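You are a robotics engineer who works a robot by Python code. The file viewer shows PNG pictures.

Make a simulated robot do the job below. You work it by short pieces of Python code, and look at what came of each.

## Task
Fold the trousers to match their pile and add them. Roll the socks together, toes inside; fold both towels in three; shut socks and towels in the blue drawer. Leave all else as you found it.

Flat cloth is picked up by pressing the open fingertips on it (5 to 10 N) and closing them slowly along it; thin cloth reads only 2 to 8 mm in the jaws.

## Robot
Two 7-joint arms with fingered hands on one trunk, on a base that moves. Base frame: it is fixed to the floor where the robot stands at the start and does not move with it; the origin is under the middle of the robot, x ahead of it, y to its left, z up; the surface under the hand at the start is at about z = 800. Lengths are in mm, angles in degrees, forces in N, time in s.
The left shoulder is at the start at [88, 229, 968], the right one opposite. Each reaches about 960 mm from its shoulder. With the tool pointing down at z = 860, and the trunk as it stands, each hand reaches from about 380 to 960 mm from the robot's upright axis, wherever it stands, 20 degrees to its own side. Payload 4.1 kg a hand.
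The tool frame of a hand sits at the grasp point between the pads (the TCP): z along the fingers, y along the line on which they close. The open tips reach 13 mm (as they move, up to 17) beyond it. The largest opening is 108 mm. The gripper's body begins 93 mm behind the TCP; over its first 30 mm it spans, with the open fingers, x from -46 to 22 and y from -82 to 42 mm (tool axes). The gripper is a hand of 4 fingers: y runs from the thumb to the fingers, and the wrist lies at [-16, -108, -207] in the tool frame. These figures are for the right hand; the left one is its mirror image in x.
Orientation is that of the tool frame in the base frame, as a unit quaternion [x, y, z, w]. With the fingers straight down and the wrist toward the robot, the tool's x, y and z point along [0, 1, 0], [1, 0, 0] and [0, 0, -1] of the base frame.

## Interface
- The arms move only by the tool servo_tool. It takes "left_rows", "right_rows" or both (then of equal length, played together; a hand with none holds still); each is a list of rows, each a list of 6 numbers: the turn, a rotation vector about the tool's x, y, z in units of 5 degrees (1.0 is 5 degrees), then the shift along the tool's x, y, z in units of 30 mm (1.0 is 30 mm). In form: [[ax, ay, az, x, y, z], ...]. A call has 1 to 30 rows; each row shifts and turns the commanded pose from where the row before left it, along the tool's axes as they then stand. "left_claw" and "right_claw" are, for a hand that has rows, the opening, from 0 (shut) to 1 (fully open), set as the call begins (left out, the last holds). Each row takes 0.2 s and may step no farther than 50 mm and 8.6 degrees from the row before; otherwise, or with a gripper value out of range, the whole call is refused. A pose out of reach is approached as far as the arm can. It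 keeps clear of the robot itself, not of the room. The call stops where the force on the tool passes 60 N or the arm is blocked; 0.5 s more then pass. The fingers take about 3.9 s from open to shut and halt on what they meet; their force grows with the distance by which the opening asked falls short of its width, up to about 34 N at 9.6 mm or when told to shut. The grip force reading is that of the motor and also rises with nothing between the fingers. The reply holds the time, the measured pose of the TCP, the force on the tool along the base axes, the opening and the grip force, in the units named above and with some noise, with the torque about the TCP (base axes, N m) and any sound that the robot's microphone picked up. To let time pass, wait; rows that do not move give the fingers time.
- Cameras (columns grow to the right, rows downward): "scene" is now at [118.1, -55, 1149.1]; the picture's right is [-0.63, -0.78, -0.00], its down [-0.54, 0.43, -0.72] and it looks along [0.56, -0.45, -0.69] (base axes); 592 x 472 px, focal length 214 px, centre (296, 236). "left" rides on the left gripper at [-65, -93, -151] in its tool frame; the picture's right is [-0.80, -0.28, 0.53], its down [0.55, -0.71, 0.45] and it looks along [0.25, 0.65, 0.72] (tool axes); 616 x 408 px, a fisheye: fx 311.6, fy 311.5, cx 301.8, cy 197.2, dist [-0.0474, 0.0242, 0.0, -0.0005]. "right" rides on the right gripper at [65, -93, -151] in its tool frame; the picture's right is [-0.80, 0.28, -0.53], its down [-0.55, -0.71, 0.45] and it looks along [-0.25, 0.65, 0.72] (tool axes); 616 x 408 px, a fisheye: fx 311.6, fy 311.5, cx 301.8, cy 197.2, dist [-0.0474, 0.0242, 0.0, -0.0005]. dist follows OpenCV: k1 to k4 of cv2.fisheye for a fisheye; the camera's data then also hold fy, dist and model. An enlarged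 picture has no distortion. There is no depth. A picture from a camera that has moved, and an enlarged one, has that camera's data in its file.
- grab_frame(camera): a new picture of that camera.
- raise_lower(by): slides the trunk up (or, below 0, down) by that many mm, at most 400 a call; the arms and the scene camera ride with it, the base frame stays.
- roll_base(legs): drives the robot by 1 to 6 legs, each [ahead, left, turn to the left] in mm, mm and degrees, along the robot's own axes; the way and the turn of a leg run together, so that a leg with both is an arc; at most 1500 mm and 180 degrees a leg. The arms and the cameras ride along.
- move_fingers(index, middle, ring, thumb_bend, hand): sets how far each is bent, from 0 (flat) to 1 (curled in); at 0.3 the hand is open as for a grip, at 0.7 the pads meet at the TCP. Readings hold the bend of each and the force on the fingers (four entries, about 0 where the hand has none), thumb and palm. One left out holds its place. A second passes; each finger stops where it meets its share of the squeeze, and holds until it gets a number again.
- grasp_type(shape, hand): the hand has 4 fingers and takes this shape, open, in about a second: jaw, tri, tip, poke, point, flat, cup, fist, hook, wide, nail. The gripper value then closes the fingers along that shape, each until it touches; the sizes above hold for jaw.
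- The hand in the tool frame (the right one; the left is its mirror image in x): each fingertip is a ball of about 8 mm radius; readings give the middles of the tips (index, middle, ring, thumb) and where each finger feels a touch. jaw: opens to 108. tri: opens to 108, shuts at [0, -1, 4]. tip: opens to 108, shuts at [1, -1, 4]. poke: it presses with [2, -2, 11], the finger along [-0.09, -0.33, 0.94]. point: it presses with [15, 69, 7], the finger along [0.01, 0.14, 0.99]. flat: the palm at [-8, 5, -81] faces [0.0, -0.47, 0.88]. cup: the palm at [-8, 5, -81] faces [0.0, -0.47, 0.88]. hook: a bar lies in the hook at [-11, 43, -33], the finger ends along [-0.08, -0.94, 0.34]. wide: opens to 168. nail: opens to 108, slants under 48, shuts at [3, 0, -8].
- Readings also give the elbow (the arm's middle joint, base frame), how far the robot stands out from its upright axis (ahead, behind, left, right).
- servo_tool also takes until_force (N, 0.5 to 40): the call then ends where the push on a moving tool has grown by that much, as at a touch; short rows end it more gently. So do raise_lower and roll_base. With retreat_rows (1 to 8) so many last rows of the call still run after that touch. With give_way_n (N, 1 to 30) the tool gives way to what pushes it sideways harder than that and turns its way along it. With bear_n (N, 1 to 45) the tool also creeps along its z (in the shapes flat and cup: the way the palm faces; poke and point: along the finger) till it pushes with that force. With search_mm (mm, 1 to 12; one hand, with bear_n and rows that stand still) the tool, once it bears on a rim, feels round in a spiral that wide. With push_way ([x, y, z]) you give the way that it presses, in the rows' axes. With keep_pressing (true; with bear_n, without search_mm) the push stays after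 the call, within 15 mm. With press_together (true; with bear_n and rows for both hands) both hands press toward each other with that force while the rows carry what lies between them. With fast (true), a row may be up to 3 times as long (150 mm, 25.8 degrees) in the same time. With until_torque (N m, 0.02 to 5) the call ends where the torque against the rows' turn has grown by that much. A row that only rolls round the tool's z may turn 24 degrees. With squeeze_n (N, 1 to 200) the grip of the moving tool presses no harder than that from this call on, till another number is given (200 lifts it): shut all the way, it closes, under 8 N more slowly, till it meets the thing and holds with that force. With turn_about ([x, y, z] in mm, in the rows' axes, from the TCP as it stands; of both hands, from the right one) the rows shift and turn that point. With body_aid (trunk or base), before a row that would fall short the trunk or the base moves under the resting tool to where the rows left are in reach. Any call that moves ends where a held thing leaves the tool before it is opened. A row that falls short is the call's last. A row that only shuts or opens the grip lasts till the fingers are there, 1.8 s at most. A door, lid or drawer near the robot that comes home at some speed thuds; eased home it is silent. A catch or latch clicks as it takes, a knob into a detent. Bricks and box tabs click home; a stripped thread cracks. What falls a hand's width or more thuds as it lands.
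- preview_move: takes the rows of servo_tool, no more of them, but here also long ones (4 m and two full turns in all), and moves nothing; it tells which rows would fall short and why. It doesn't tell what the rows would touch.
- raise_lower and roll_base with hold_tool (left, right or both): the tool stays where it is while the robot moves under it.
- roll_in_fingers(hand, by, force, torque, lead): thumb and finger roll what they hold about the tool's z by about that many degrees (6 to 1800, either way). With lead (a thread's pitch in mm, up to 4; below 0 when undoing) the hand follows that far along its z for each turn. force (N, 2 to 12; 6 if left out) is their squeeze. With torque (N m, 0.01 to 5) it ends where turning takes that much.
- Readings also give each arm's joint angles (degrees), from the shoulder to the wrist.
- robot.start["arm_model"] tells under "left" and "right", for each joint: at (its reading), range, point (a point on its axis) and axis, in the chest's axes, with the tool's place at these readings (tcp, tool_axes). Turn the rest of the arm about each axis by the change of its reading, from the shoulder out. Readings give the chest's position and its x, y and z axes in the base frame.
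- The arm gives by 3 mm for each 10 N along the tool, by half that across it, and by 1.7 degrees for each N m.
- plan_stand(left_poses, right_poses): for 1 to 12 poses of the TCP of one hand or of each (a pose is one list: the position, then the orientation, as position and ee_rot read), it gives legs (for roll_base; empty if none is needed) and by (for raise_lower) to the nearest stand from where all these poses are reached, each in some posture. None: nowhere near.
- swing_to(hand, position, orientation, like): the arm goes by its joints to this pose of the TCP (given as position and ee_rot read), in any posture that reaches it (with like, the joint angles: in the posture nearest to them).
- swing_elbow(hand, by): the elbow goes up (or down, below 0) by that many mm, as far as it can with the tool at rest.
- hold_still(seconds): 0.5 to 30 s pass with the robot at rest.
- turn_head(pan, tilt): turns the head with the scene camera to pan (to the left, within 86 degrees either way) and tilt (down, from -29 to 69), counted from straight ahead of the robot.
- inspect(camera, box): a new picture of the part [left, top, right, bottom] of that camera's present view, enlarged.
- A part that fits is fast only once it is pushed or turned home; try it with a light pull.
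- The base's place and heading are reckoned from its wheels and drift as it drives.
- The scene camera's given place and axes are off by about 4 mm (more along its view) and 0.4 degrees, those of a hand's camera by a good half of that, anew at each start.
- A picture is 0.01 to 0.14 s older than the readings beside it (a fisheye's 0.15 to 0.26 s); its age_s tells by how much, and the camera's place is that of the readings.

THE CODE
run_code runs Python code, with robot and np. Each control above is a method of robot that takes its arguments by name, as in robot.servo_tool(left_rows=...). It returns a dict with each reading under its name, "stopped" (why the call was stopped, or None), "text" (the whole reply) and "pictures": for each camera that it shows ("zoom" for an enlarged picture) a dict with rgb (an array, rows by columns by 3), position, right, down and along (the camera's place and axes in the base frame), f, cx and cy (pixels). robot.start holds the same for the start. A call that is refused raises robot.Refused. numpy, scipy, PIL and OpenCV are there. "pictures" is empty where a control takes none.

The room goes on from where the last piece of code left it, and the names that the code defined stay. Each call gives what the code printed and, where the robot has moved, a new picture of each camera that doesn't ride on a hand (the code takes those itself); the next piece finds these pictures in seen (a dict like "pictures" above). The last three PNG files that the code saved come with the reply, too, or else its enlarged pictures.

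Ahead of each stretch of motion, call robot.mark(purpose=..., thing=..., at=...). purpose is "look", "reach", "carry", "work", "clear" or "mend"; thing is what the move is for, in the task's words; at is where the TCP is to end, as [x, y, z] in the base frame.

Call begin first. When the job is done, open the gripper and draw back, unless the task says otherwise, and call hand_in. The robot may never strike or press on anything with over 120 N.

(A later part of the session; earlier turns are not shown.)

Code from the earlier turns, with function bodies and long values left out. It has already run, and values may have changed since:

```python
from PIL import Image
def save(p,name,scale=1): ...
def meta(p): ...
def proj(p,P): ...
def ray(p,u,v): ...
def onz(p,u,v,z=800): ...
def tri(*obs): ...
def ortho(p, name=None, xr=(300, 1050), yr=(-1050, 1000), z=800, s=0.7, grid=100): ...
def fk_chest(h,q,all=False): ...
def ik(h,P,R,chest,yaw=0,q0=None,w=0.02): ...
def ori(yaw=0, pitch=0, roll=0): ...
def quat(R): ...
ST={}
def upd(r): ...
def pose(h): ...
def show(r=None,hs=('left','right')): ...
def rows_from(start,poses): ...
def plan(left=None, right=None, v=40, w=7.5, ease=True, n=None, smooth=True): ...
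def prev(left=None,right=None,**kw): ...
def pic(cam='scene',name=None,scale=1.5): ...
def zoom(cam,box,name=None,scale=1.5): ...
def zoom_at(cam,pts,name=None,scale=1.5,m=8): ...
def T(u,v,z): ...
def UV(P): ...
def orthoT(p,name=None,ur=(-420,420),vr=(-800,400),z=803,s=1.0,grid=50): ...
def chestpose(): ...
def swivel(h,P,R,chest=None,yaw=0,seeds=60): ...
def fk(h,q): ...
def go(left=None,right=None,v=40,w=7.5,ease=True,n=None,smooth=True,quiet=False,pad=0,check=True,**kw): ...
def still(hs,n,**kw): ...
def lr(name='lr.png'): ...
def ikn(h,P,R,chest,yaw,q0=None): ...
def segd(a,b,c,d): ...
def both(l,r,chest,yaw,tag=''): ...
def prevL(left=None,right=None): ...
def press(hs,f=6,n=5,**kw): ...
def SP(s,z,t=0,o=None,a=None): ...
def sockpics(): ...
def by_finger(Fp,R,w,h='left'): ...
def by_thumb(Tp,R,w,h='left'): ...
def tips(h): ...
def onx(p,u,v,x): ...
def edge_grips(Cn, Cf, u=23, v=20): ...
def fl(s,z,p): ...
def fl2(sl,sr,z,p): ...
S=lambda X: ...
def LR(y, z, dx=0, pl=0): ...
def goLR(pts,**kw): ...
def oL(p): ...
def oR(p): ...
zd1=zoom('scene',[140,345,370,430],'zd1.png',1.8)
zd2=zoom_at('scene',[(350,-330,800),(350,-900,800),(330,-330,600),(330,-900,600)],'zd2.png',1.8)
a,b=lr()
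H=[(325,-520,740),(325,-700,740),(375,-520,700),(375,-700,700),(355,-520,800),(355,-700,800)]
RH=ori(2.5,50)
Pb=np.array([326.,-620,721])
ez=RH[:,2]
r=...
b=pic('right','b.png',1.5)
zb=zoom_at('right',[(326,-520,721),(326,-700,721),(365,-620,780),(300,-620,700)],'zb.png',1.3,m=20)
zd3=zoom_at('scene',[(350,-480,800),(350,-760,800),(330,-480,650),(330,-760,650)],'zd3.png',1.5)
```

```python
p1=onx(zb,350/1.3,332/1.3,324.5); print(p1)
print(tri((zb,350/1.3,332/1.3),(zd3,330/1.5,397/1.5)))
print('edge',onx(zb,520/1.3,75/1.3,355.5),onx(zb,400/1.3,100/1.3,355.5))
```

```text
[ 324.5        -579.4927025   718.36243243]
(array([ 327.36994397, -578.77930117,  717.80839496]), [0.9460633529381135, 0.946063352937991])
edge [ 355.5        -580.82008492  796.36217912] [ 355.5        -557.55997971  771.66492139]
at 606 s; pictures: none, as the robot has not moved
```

```python
Pb=np.array([328.5,-620,719])+1.0*ez
r=go(right=[(Pb,RH)],v=14,quiet=True)
r=still(('right',),4,right_claw=0,squeeze_n=30)
ex=np.array([np.cos(np.radians(2.5)),np.sin(np.radians(2.5)),0]); ey=np.array([-ex[1],ex[0],0])
robot.mark(purpose='work',thing='blue drawer',at=(Pb-300*ex).tolist())
P0=pose('right')[0]
r=go(right=[(P0-25*ex,None)],n=5,ease=False,until_force=25)
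b=pic('right','b.png',1.3)
```

```text
> right joints allow a turn about the tool's z of: [120.0, -220.0]
r [ 330.8 -620.3  716.5] yaw 2.4 z [ 0.77  0.03 -0.64] F [0.8, -1.1, 0.7] w 6.8 gf 30.1 q [49, 29, -93, 92, -39, -84, 115] el [58.0, -962.0, 869.0]
t 610.2 base [-331.2, -625.0, 2.6] chest [-326.2, -623.2, 1088.5]
    right finger forces [15.0, 6.9, 4.6, 0.1, 26.5, 0.0] tips [[11.3, 11.0, 3.3], [-9.8, 11.5, 4.5], [-28.1, 13.2, -0.4], [1.1, -8.8, 2.7]]
  > right joints allow a turn about the tool's z of: [120.0, -220.0]
r [ 306.6 -621.8  715.9] yaw 2.3 z [ 0.77  0.03 -0.64] F [0.5, -2.9, -2.9] w 5.0 gf 30.0 q [48, 30, -94, 96, -41, -87, 114] el [52.0, -967.0, 863.0]
t 611.7 base [-331.2, -625.1, 2.6] chest [-326.0, -623.6, 1088.2]
at 612 s; pictures: scene, b.png
```

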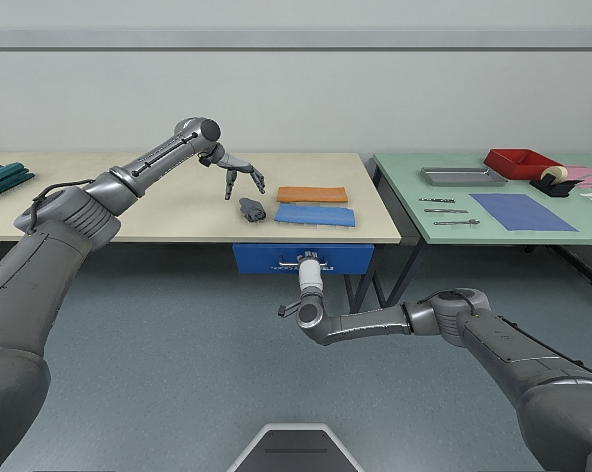

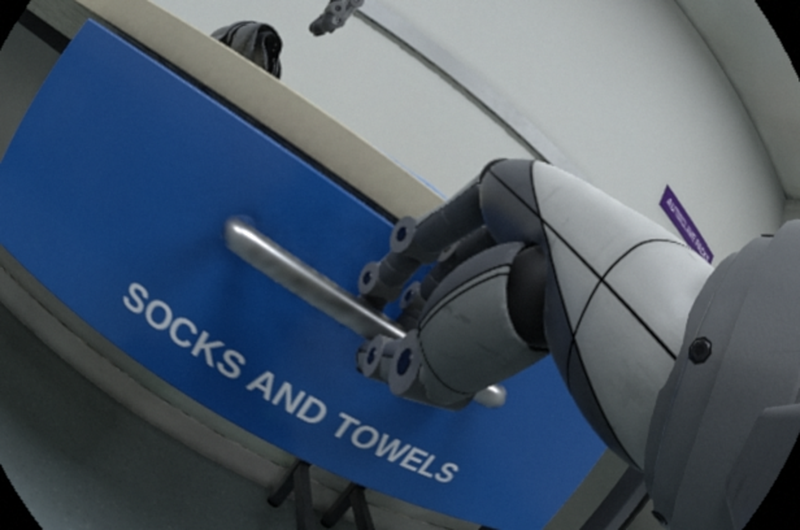

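```python
P1=pose('right')[0]
r=go(right=[(P1-185*ex,None)],v=20,give_way_n=10)
zd3=zoom_at('scene',[(380,-320,800),(380,-900,800),(100,-320,620),(100,-900,620)],'zd3.png',1.8)
print(ST['right_finger forces'],ST['right_fingertips'])
```

```text
> right joints allow a turn about the tool's z of: [90.0, -180.0]
r [ 121.2 -629.5  714.7] yaw 2.5 z [ 0.77  0.03 -0.64] F [0.0, -0.4, -8.0] w 6.2 gf 29.9 q [32, 27, -99, 112, -58, -104, 102] el [-31.0, -978.0, 792.0]
t 614.4 base [-331.2, -625.0, 2.6] chest [-326.5, -623.3, 1088.2]
[14.6, 5.5, 2.8, 0.0, 27.7, 0.1] [[11.5, 7.9, 3.0], [-8.3, 9.9, 3.0], [-27.7, 12.9, 0.0], [1.0, -8.1, 2.0]]
at 614 s; pictures: scene, zd3.png
```

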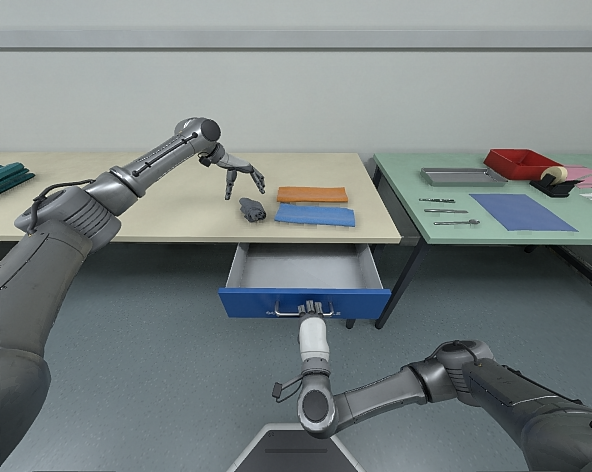

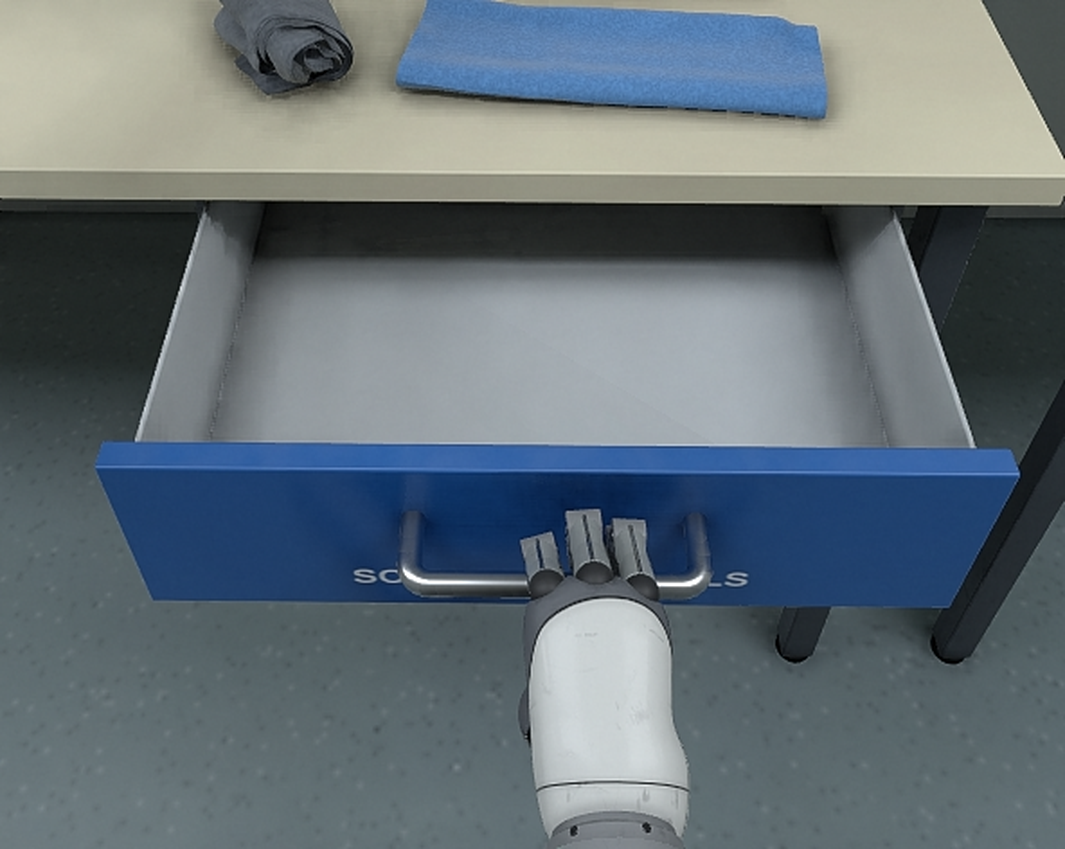

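```python
P1=pose('right')[0]
tgt=P1-105*ex+np.array([0,0,-1.5])
print(prevL(right=[(P1-50*ex,ori(2.5,47)),(tgt,ori(2.5,44))]))
r=go(right=[(tgt,ori(2.5,44))],n=21,ease=False,until_force=12)
zd3=zoom_at('scene',[(380,-320,800),(380,-900,800),(20,-320,620),(20,-900,620)],'zd3.png',1.8)
print(ST['right_finger forces'],ST['right_fingertips'])
```

```text
every row is in reach
  > right joints allow a turn about the tool's z of: [80.0, -170.0]
r [  17. -635.  713.] yaw 2.5 z [ 0.7   0.03 -0.72] F [0.8, -2.9, -8.9] w 5.0 gf 29.8 q [10, 25, -92, 119, -73, -96, 87] el [-177.0, -987.0, 734.0]
t 619.1 base [-331.2, -625.0, 2.6] chest [-327.4, -623.7, 1088.3]
[20.2, 3.5, 2.0, 0.0, 30.0, 0.1] [[14.3, 7.0, 2.8], [-10.5, 7.4, 2.3], [-26.7, 11.0, -0.9], [1.3, -7.3, 1.8]]
at 619 s; pictures: scene, zd3.png
```

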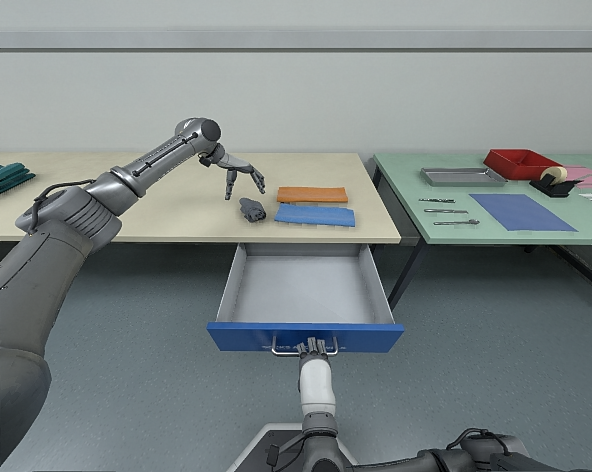

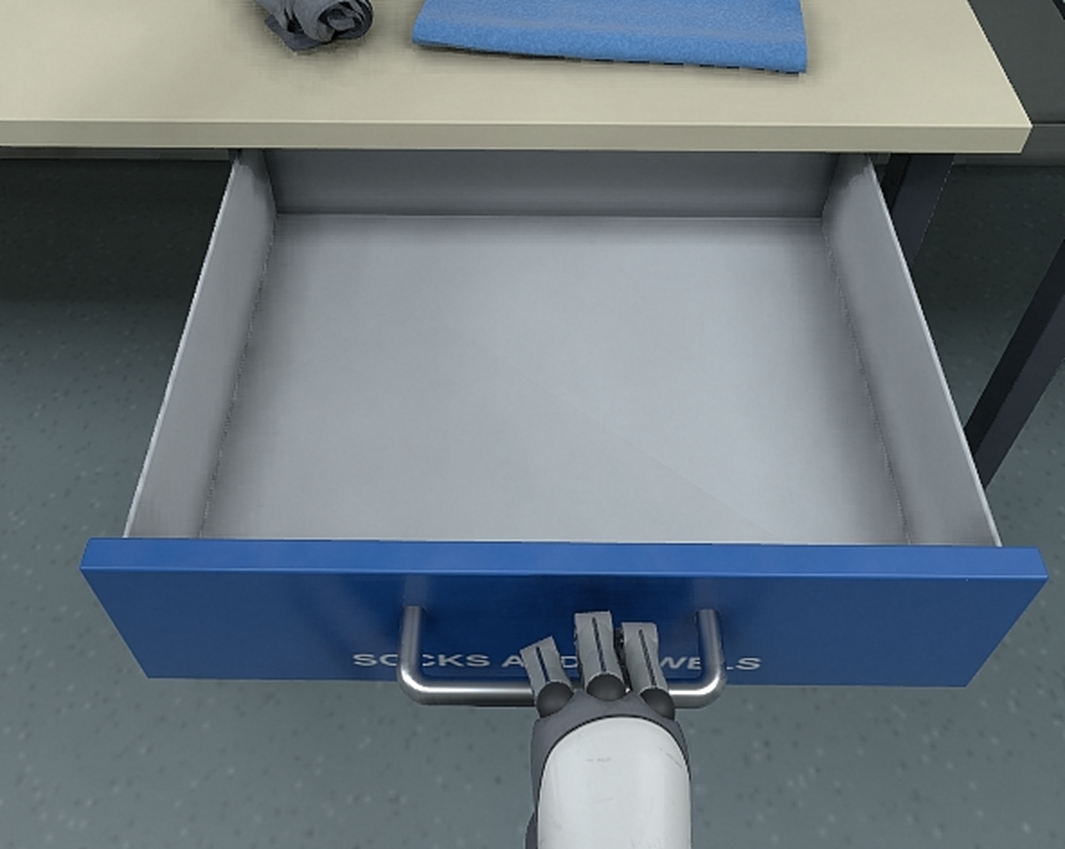

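```python
S=1.8
for zt in (760,765,770):
    print('ztop',zt,'front top outer',onz(zd3,80/S,568/S,zt).round(0),onz(zd3,1048/S,577/S,zt).round(0),'inner',onz(zd3,90/S,538/S,zt).round(0))
for zt in (750,755,760,765):
    print('side',zt,onz(zd3,128/S,536/S,zt).round(0),onz(zd3,235/S,160/S,zt).round(0),onz(zd3,996/S,545/S,zt).round(0))
for zf in (625,630,635,640,645):
    print('floor',zf,onz(zd3,276/S,213/S,zf).round(0),onz(zd3,822/S,218/S,zf).round(0),onz(zd3,201/S,536/S,zf).round(0),onz(zd3,907/S,543/S,zf).round(0))
print('front bottom',onz(zd3,146/S,677/S,621).round(0),onz(zd3,966/S,686/S,621).round(0))
a=pic('left','a.png',1.6)
```

```text
ztop 760 front top outer [  43. -374.  760.] [  65. -879.  760.] inner [  59. -373.  760.]
ztop 765 front top outer [  41. -376.  765.] [  63. -877.  765.] inner [  57. -376.  765.]
ztop 770 front top outer [  39. -378.  770.] [  60. -875.  770.] inner [  55. -378.  770.]
side 750 [  66. -389.  750.] [ 358. -374.  750.] [  86. -862.  750.]
side 755 [  64. -391.  755.] [ 353. -376.  755.] [  84. -859.  755.]
side 760 [  61. -393.  760.] [ 348. -378.  760.] [  81. -857.  760.]
side 765 [  59. -395.  765.] [ 343. -380.  765.] [  79. -855.  765.]
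floor 625 [ 419. -372.  625.] [ 438. -848.  625.] [ 127. -387.  625.] [ 147. -858.  625.]
floor 630 [ 414. -373.  630.] [ 434. -847.  630.] [ 124. -389.  630.] [ 145. -856.  630.]
floor 635 [ 410. -375.  635.] [ 429. -845.  635.] [ 122. -390.  635.] [ 142. -855.  635.]
floor 640 [ 405. -377.  640.] [ 424. -843.  640.] [ 120. -392.  640.] [ 140. -853.  640.]
floor 645 [ 401. -379.  645.] [ 420. -842.  645.] [ 117. -394.  645.] [ 137. -851.  645.]
front bottom [  39. -377.  621.] [  61. -876.  621.]
at 619 s; pictures: a.png
```

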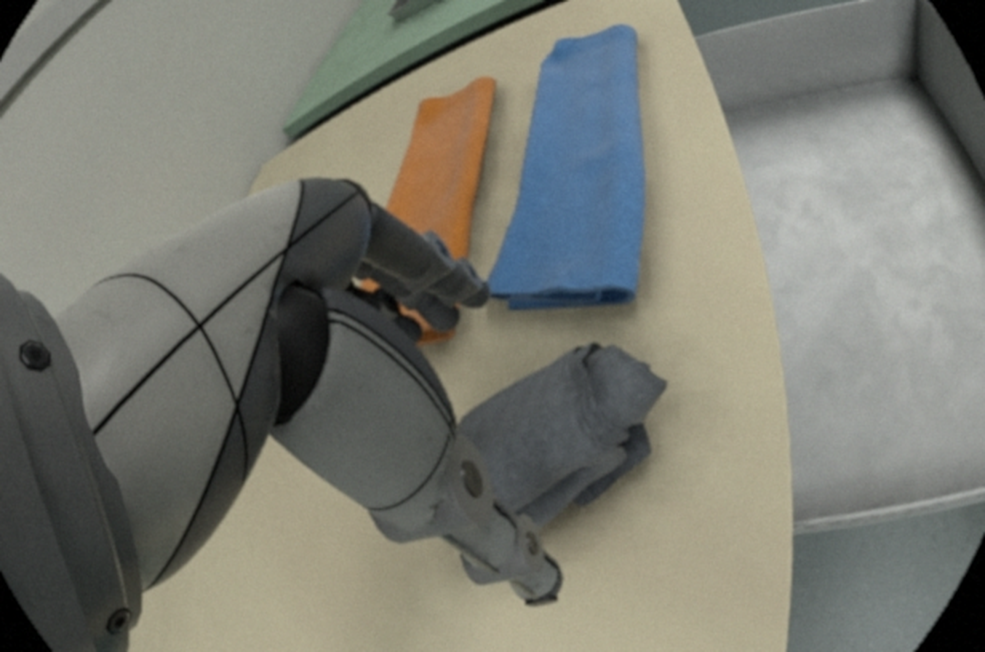

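```python
print('floor z',onx(a,915/1.6,77/1.6,77))
robot.mark(purpose='clear',thing='blue drawer',at=[250,-780,900])
P1=pose('right')[0]
r=go(right=[(P1-8*ex+np.array([0,0,7]),ori(2.5,43))],n=6,ease=False,pad=1,right_claw=0.38,quiet=True)
r=go(right=[((4,-640,760),ori(2.5,36)),((25,-665,830),ori(2.5,25)),((130,-740,880),ori(2.5,25)),((270,-780,890),ori(2.5,30))],v=45)
za=zoom_at('left',[(390,-340,800),(390,-480,800),(540,-340,850),(540,-480,850)],'za.png',1.4)
zs=zoom_at('scene',[(390,-330,800),(390,-490,800),(560,-330,850),(560,-490,850)],'zs.png',1.4)
zb=zoom_at('right',[(390,-330,800),(390,-490,800),(560,-330,850),(560,-490,850)],'zb.png',1.4)
```

```text
floor z [  77.         -862.30522879  633.81831585]
Traceback (most recent call last):
  File "code190", line 6, in <module>
    r=go(right=[((4,-640,760),ori(2.5,36)),((25,-665,830),ori(2.5,25)),((130,-740,880),ori(2.5,25)),((270,-780,890),ori(2.5,30))],v=45)
  File "code14", line 10, in go
    if 'every row is in reach' not in t or 'short' in t: raise RuntimeError('preview (part %d): '%i+t)
                                                         ^^^^^^^^^^^^^^^^^^^^^^^^^^^^^^^^^^^^^^^^^^^^^
RuntimeError: preview (part 0): right hand would fall short: row 2, 3, 4, 5, 6, 7, 8, 9, 10 (row 2: the arm would meet the robot's body; short by 28.0 mm and 5.0 degrees; another posture of the arm reaches the last pose; with body_aid the robot looks for a place from which the rows are in reach)
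right fingertips at the last pose, as now bent (base frame): [[297.0, -768.0, 900.0], [298.0, -787.0, 900.0], [298.0, -804.0, 904.0], [248.0, -782.0, 872.0]]
at 621 s; pictures: scene
```

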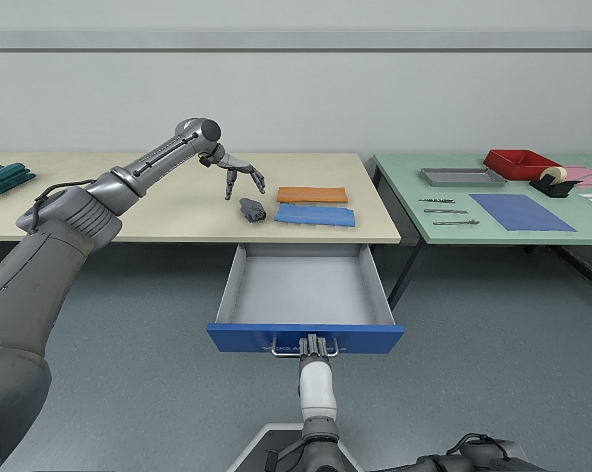

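```python
show(None,('right',)); print(tips('right'))
P,R=pose('right'); print('wrist',P+R@np.array([-16,-108,-207]))
def tryp(h,L,v=40,w=7.5):
    pl=plan(**{h:L},v=v,w=w); t=robot.preview_move(**pl)['text']; return t.split('\n')[0][:260]
opts={
 'A':[((8,-640,755),ori(2.5,50)),((12,-650,810),ori(2.5,62)),((80,-700,850),ori(2.5,55)),((270,-780,890),ori(2.5,35))],
 'B':[((6,-645,755),ori(6,46)),((14,-680,810),ori(15,50)),((90,-740,850),ori(12,48)),((270,-780,890),ori(2.5,35))],
 'C':[((8,-640,755),ori(2.5,44)),((16,-680,805),ori(8,48)),((90,-740,840),ori(8,48)),((270,-780,890),ori(2.5,35))],
}
for k,L in opts.items(): print(k,tryp('right',L))
```

```text
r [   6.4 -634.2  723.1] yaw 2.4 z [ 0.68  0.03 -0.73] F [-1.9, -0.3, -0.2] w 41.0 gf 0.0 q [9, 24, -92, 121, -74, -97, 85] el [-184.1, -984.0, 731.0]
t 621.3 base [-331.2, -625.0, 2.6] chest [-328.5, -623.3, 1088.3]
[[  28.7 -624.   740.1]
 [  30.2 -643.2  739.1]
 [  28.5 -659.6  742.8]
 [ -12.5 -637.   701.3]]
wrist [-213.14320506 -659.70626568  800.03641222]
A right hand would fall short: row 5, 6, 7, 8, 9, 10, 11, 12 (row 5: the arm would meet the robot's body; short by 21.0 mm and 1.0 degrees; another posture of the arm reaches the last pose; with body_aid the robot looks for a place from which the rows are in rea
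B right hand would fall short: row 3, 4, 5, 6, 7, 8, 9, 10, 11, 12 (row 3: the arm would meet the robot's body; short by 4.0 mm and 1.0 degrees; another posture of the arm reaches the last pose; with body_aid the robot looks for a place from which the rows are i
C right hand would fall short: row 3, 4, 5, 6, 7, 8, 9, 10, 11, 12 (row 3: the arm would meet the robot's body; short by 19.0 mm and 2.0 degrees; another posture of the arm reaches the last pose; with body_aid the robot looks for a place from which the rows are
at 621 s; pictures: scene
```

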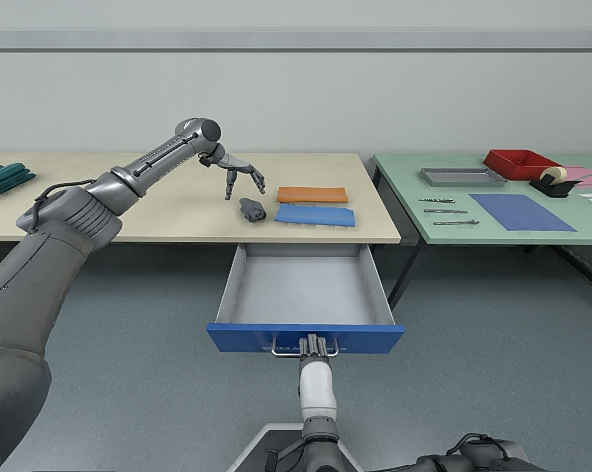

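```python
opts={
 'D':[((6,-640,752),ori(8,48)),((12,-665,785),ori(25,52)),((25,-700,815),ori(35,52)),((110,-750,845),ori(25,48)),((270,-780,890),ori(2.5,35))],
 'E':[((8,-640,752),ori(5,52)),((14,-670,785),ori(15,58)),((25,-720,815),ori(22,60)),((110,-760,845),ori(15,52)),((270,-780,890),ori(2.5,35))],
 'F':[((8,-640,752),ori(5,50)),((16,-700,770),ori(12,52)),((25,-780,810),ori(18,50)),((110,-790,845),ori(12,48)),((270,-780,890),ori(2.5,35))],
 'G':[((6,-640,752),ori(12,46)),((10,-660,785),ori(35,46)),((25,-690,815),ori(48,44)),((110,-740,845),ori(35,42)),((270,-780,890),ori(2.5,35))],
}
for k,L in opts.items(): print(k,tryp('right',L))
```

```text
D every row is in reach
E every row is in reach
F right hand would fall short: row 8, 9, 10, 11, 12, 13 (row 8: joint 4 at its end (1 is at the shoulder); short by 42.0 mm and 3.0 degrees; another posture of the arm reaches the last pose; with body_aid the robot looks for a place from which the rows are in re
G every row is in reach
at 621 s; pictures: scene
```

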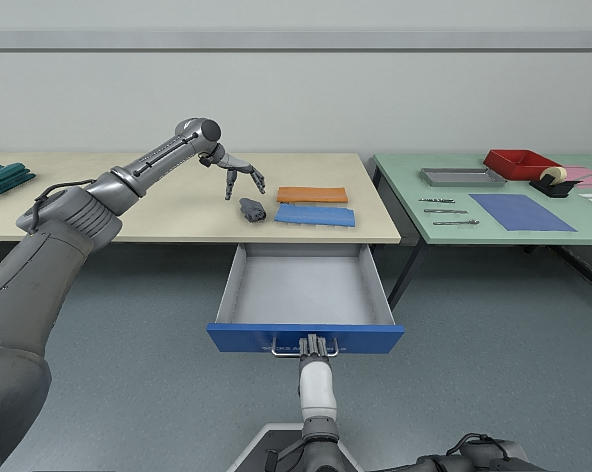

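```python
r=go(right=opts['D'],v=40)
za=zoom_at('left',[(390,-340,800),(390,-480,800),(540,-340,850),(540,-480,850)],'za.png',1.4)
zs=zoom_at('scene',[(390,-330,800),(390,-490,800),(560,-330,850),(560,-490,850)],'zs.png',1.4)
zb=zoom_at('right',[(390,-330,800),(390,-490,800),(560,-330,850),(560,-490,850)],'zb.png',1.4)
```

```text
> right joints allow a turn about the tool's z of: [80.0, -110.0]
r [ 271.5 -779.   889. ] yaw 2.8 z [ 0.57  0.03 -0.82] F [-2.9, -0.1, 0.4] w 41.0 gf 0.1 q [55, 64, -81, 138, -11, -84, 100] el [17.0, -1138.0, 1022.0]
t 624.4 base [-331.2, -625.0, 2.6] chest [-327.3, -624.1, 1088.5]
at 624 s; pictures: scene, za.png, zs.png, zb.png
```

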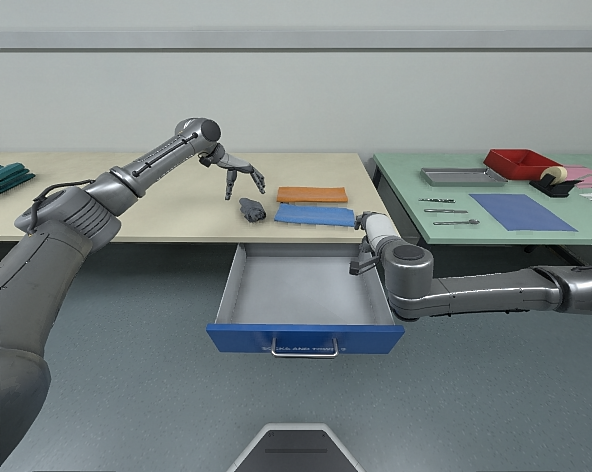

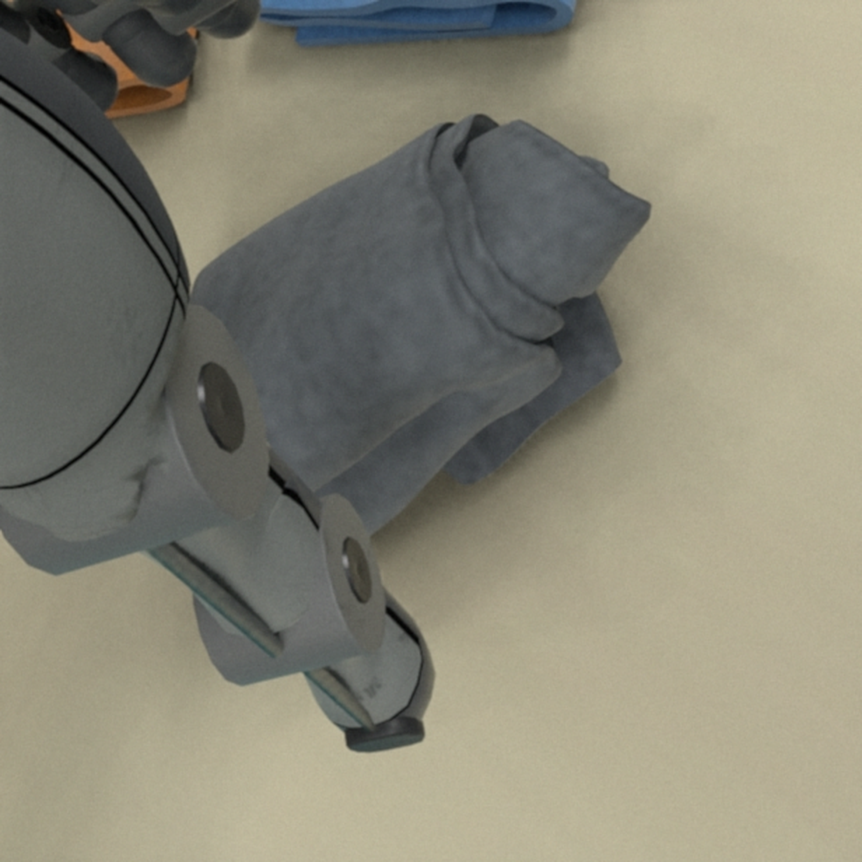

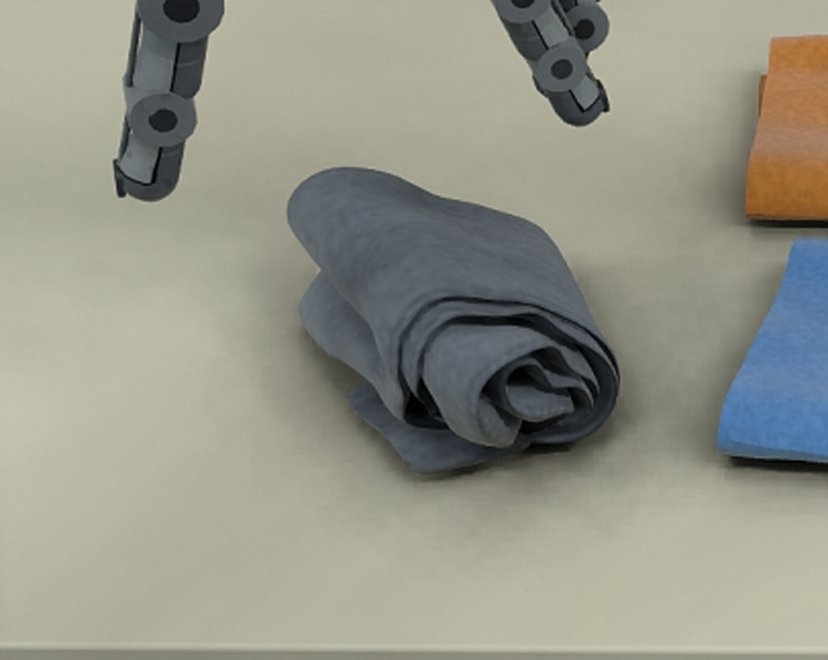

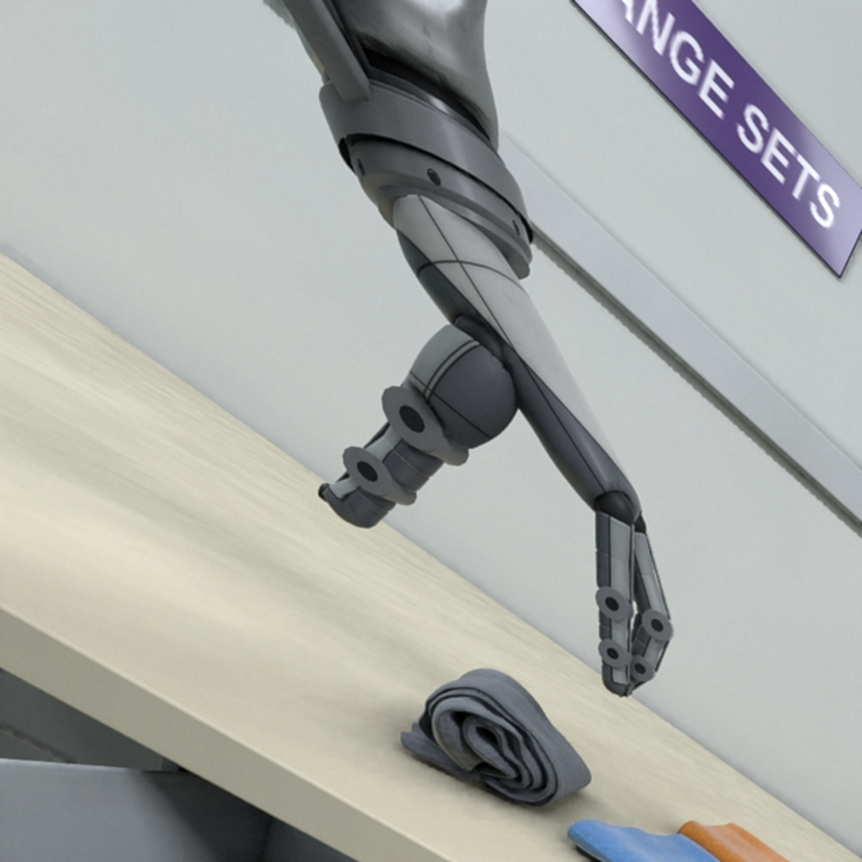

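```python
print('cuff corners',onz(za,620/1.4,360/1.4,804).round(0),onz(za,470/1.4,485/1.4,804).round(0),'| scene',onz(zs,420/1.4,472/1.4,803).round(0),onz(zs,350/1.4,400/1.4,803).round(0))
print('core tip',tri((za,650/1.4,207/1.4),(zs,505/1.4,445/1.4)))
o1=ortho(za,None,xr=(370,580),yr=(-520,-300),z=822,s=2.6,grid=20)
o2=ortho(zs,None,xr=(370,580),yr=(-520,-300),z=822,s=2.6,grid=20)
Image.fromarray(np.hstack([o1,o2])).save('o.png')
zb2=zoom_at('right',[(400,-370,800),(440,-490,800),(520,-350,860),(540,-440,860)],'zb.png',1.4,m=4)
```

```text
cuff corners [ 419. -413.  804.] [ 455. -382.  804.] | scene [ 425. -411.  803.] [ 460. -382.  803.]
core tip (array([ 407.06111478, -442.99073675,  827.8926426 ]), [1.500407379905751, 1.5004073799055502])
at 624 s; pictures: o.png, zb.png
```

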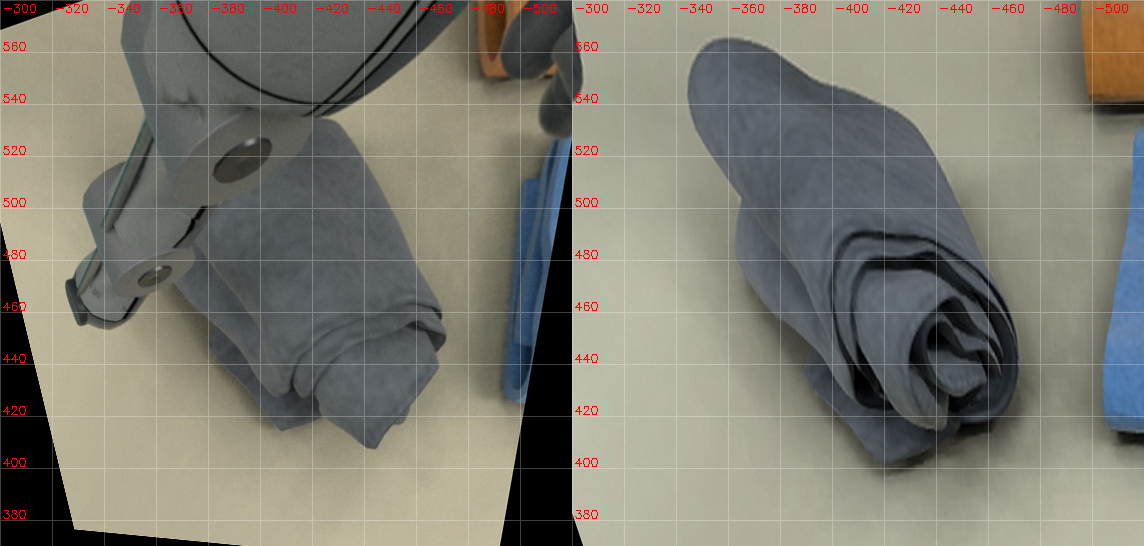

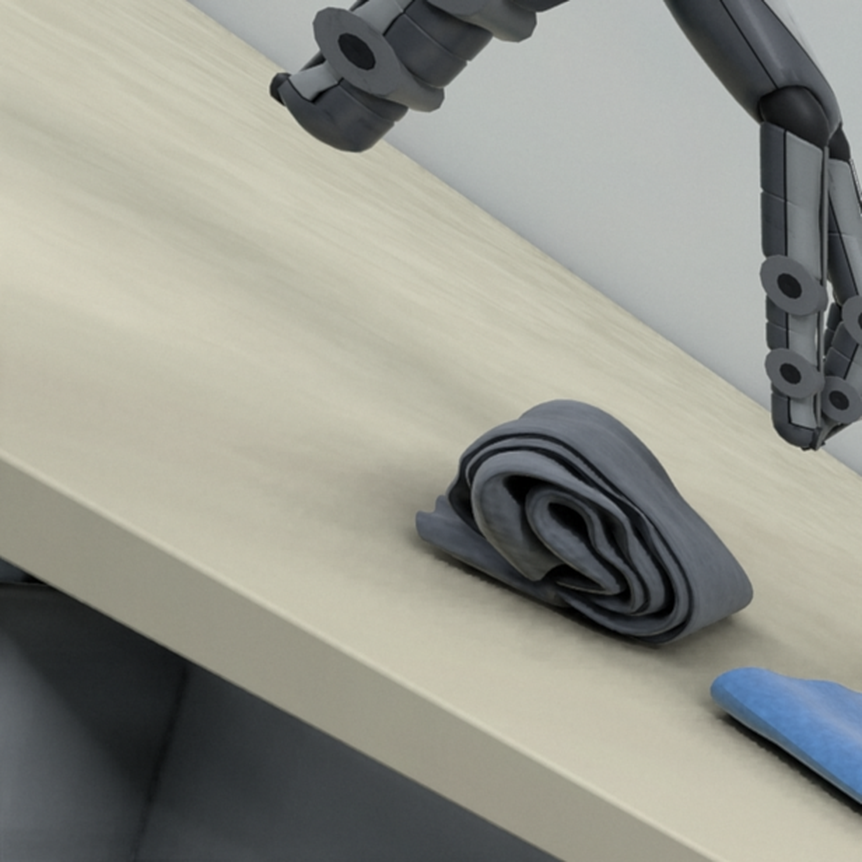

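```python
robot.mark(purpose='reach',thing='socks',at=[465,-415,814.5])
RS=ori(-60,0)
r=go(left=[((463,-413,865),RS),((465,-415,835),RS),((465,-415,814.5),RS)],v=22,quiet=True)
print(tips('left'))
r=still(('left',),11,left_claw=0.46,squeeze_n=8)
za=zoom_at('left',[(390,-340,800),(390,-480,800),(540,-340,850),(540,-480,850)],'za.png',1.2)
zs=zoom_at('scene',[(390,-330,800),(390,-490,800),(560,-330,870),(560,-490,870)],'zs.png',1.3)
zb=zoom_at('right',[(400,-370,800),(440,-490,800),(520,-350,880),(540,-440,880)],'zb.png',1.2,m=4)
```

```text
[[ 489.5 -470.9  810. ]
 [ 506.  -462.4  809.3]
 [ 520.2 -453.4  814.4]
 [ 441.3 -357.7  812.3]]
  > left joints allow a turn about the tool's z of: [20.0, -150.0]
l [ 465.8 -414.1  814.2] yaw -59.7 z [ 0.  0. -1.] F [-1.2, -2.8, -1.6] w 36.0 gf 0.9 q [68, 38, -52, 62, 91, -64, -34] el [87.0, -227.0, 1023.0]
t 630.2 base [-331.2, -625.0, 2.6] chest [-327.3, -624.2, 1087.8]
    left finger forces [0.1, 0.0, 0.1, 0.0, 0.0, 0.1] tips [[-8.1, 24.9, 3.9], [10.4, 19.8, 4.0], [27.0, 17.7, 0.8], [2.1, -28.5, 2.8]]
at 630 s; pictures: scene, za.png, zs.png, zb.png
```

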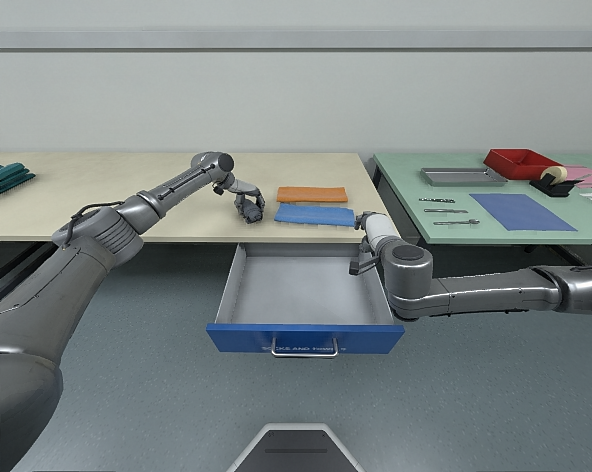

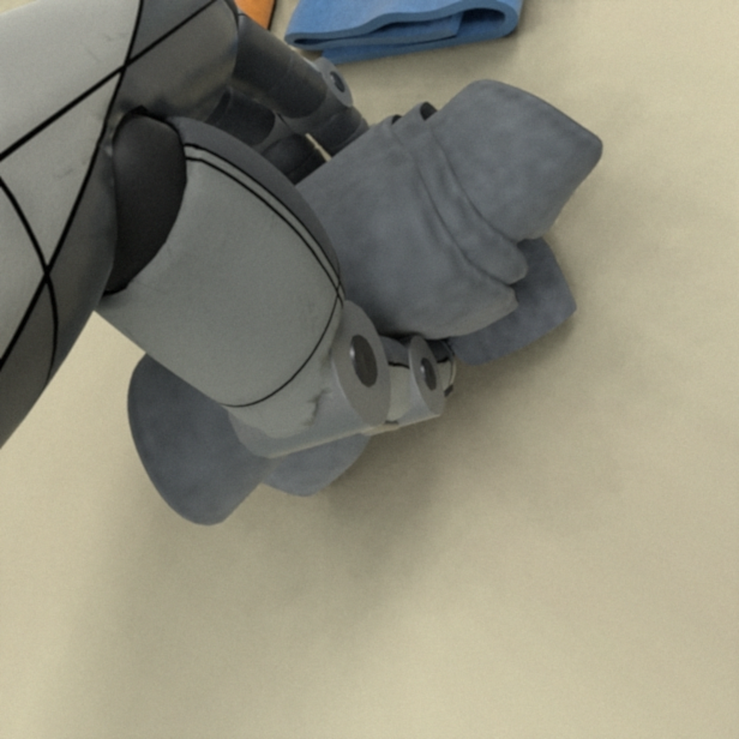

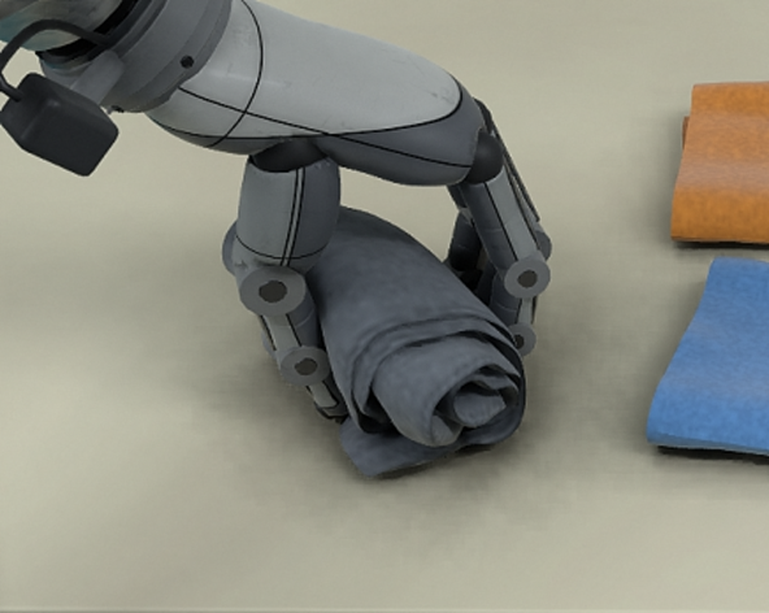

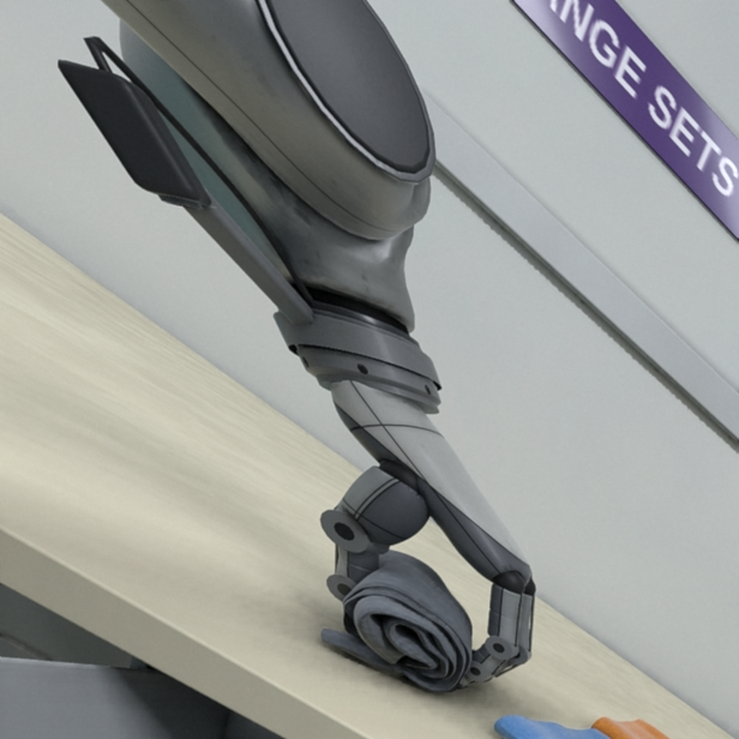

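```python
robot.mark(purpose='carry',thing='socks',at=[215,-458,652])
r=go(left=[((465,-415,830),RS),((455,-416,862),RS)],v=12)
print(ST['left_fingertips'],ST['left_finger forces'])
zs=zoom_at('scene',[(390,-330,800),(390,-490,800),(560,-330,910),(560,-490,910)],'zs.png',1.3)
zb=zoom_at('right',[(400,-370,800),(440,-490,800),(520,-350,920),(540,-440,920)],'zb.png',1.2,m=4)
```

```text
> left joints allow a turn about the tool's z of: [30.0, -160.0]
l [ 454.  -415.1  862.5] yaw -60.2 z [ 0.   -0.01 -1.  ] F [-1.0, -0.4, -3.3] w 35.8 gf 0.5 q [70, 41, -50, 68, 92, -67, -29] el [82.0, -210.0, 1041.0]
t 631.8 base [-331.2, -625.0, 2.6] chest [-327.4, -624.1, 1087.8]
[[-8.1, 24.9, 3.9], [10.6, 19.0, 3.9], [27.0, 17.7, 0.8], [2.1, -28.5, 2.8]] [0.0, 0.0, 0.1, 0.1, 0.0, 0.0]
at 632 s; pictures: scene, zs.png, zb.png
```

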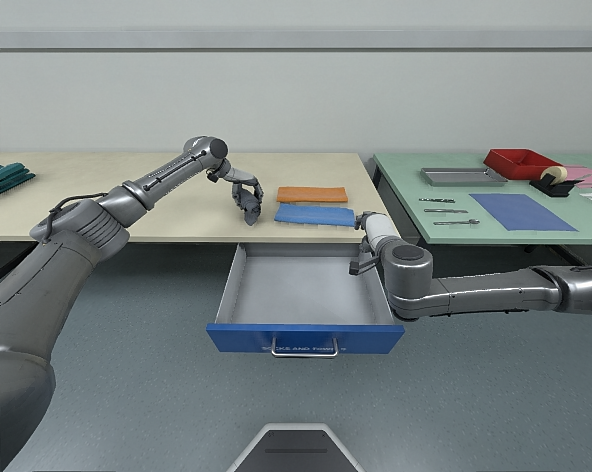

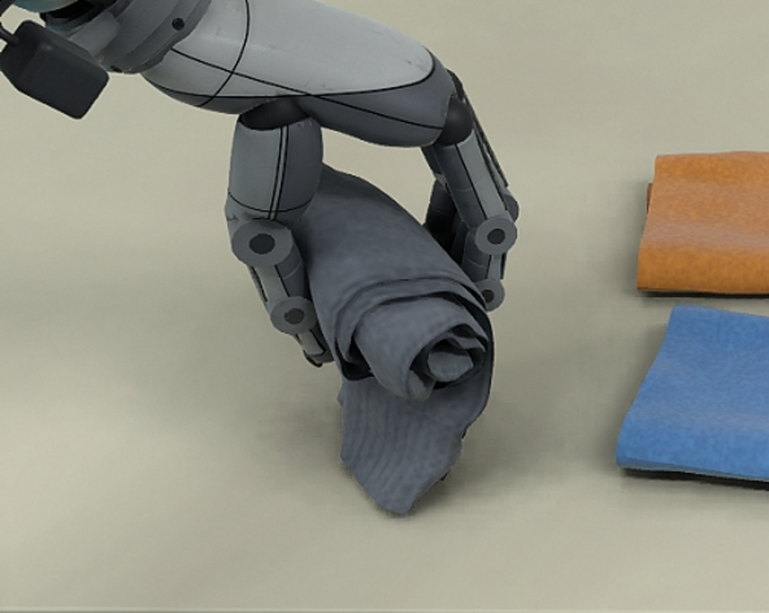

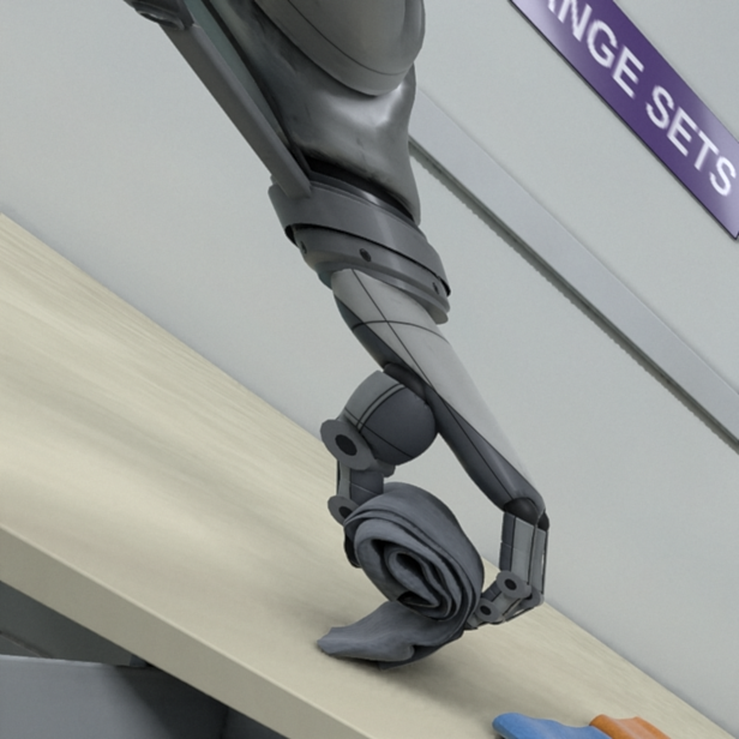

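```python
r=go(left=[((420,-420,878),ori(-64,-3)),((290,-432,865),ori(-80,-12)),((225,-435,800),ori(-87.5,-18)),((215,-436,730),ori(-87.5,-18)),((215,-441,705),ori(-87.5,-17))],v=32)
print(tips('left'))
zs=zoom_at('scene',[(130,-370,634),(130,-530,634),(300,-370,760),(300,-530,760)],'zs.png',1.4)
a=pic('left','a.png',1.4)
```

```text
> left joints allow a turn about the tool's z of: [170.0, -110.0]
l [ 214.8 -442.1  704.6] yaw -87.4 z [-0.02  0.3  -0.95] F [-0.4, 0.1, -1.2] w 35.6 gf 1.0 q [54, 50, -65, 112, 76, -69, -22] el [9.0, -136.0, 972.0]
t 634.9 base [-331.2, -625.0, 2.6] chest [-327.8, -624.1, 1088.5]
[[ 207.7 -465.1  693.5]
 [ 226.1 -458.6  695.2]
 [ 242.5 -457.5  698.5]
 [ 215.7 -414.   710.4]]
at 635 s; pictures: scene, zs.png, a.png
```

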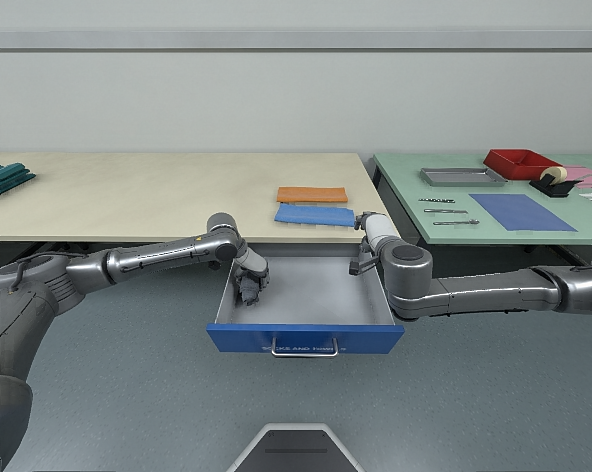

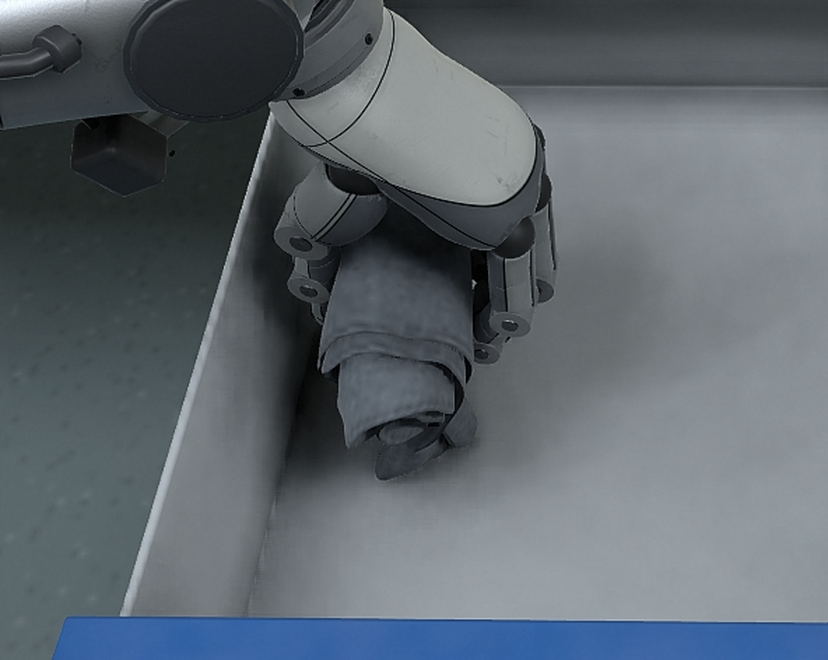

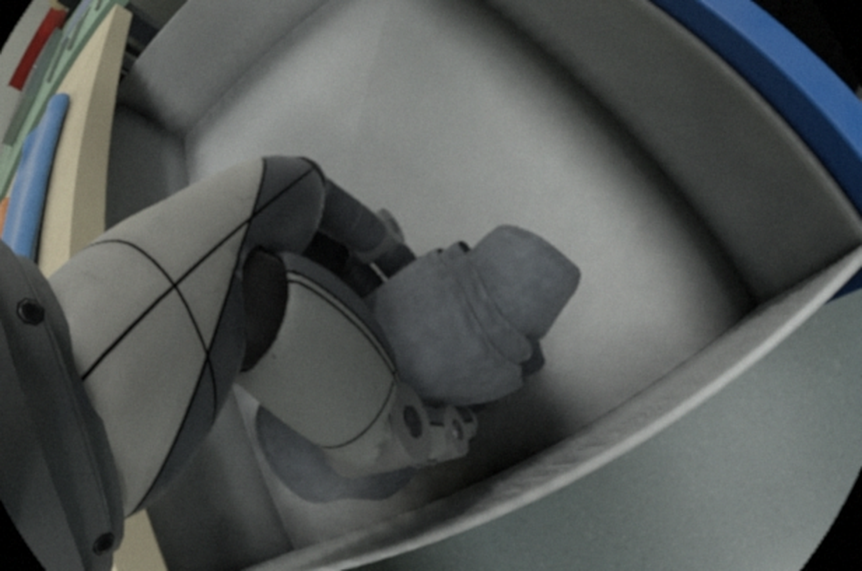

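```python
print(tri((a,543/1.4,365/1.4),(zs,378/1.4,475/1.4)))
print(onz(zs,478/1.4,440/1.4,636),onz(zs,478/1.4,440/1.4,650))
zs=zoom_at('scene',[(160,-400,634),(160,-490,634),(240,-400,700),(240,-490,700)],'zs.png',1.4)
im=np.array(Image.open('zs.png')).astype(float); Image.fromarray(np.clip((im/255)**0.8*255*1.5,0,255).astype('uint8')).save('zs.png')
b=pic('right','b.png',1.4)
```

```text
(array([ 182.83549441, -426.26137216,  630.26084525]), [1.2586840443859444, 1.2586840443859277])
[ 199.47553486 -468.64688229  636.        ] [ 191.26611876 -471.75236023  650.        ]
at 635 s; pictures: zs.png, b.png
```

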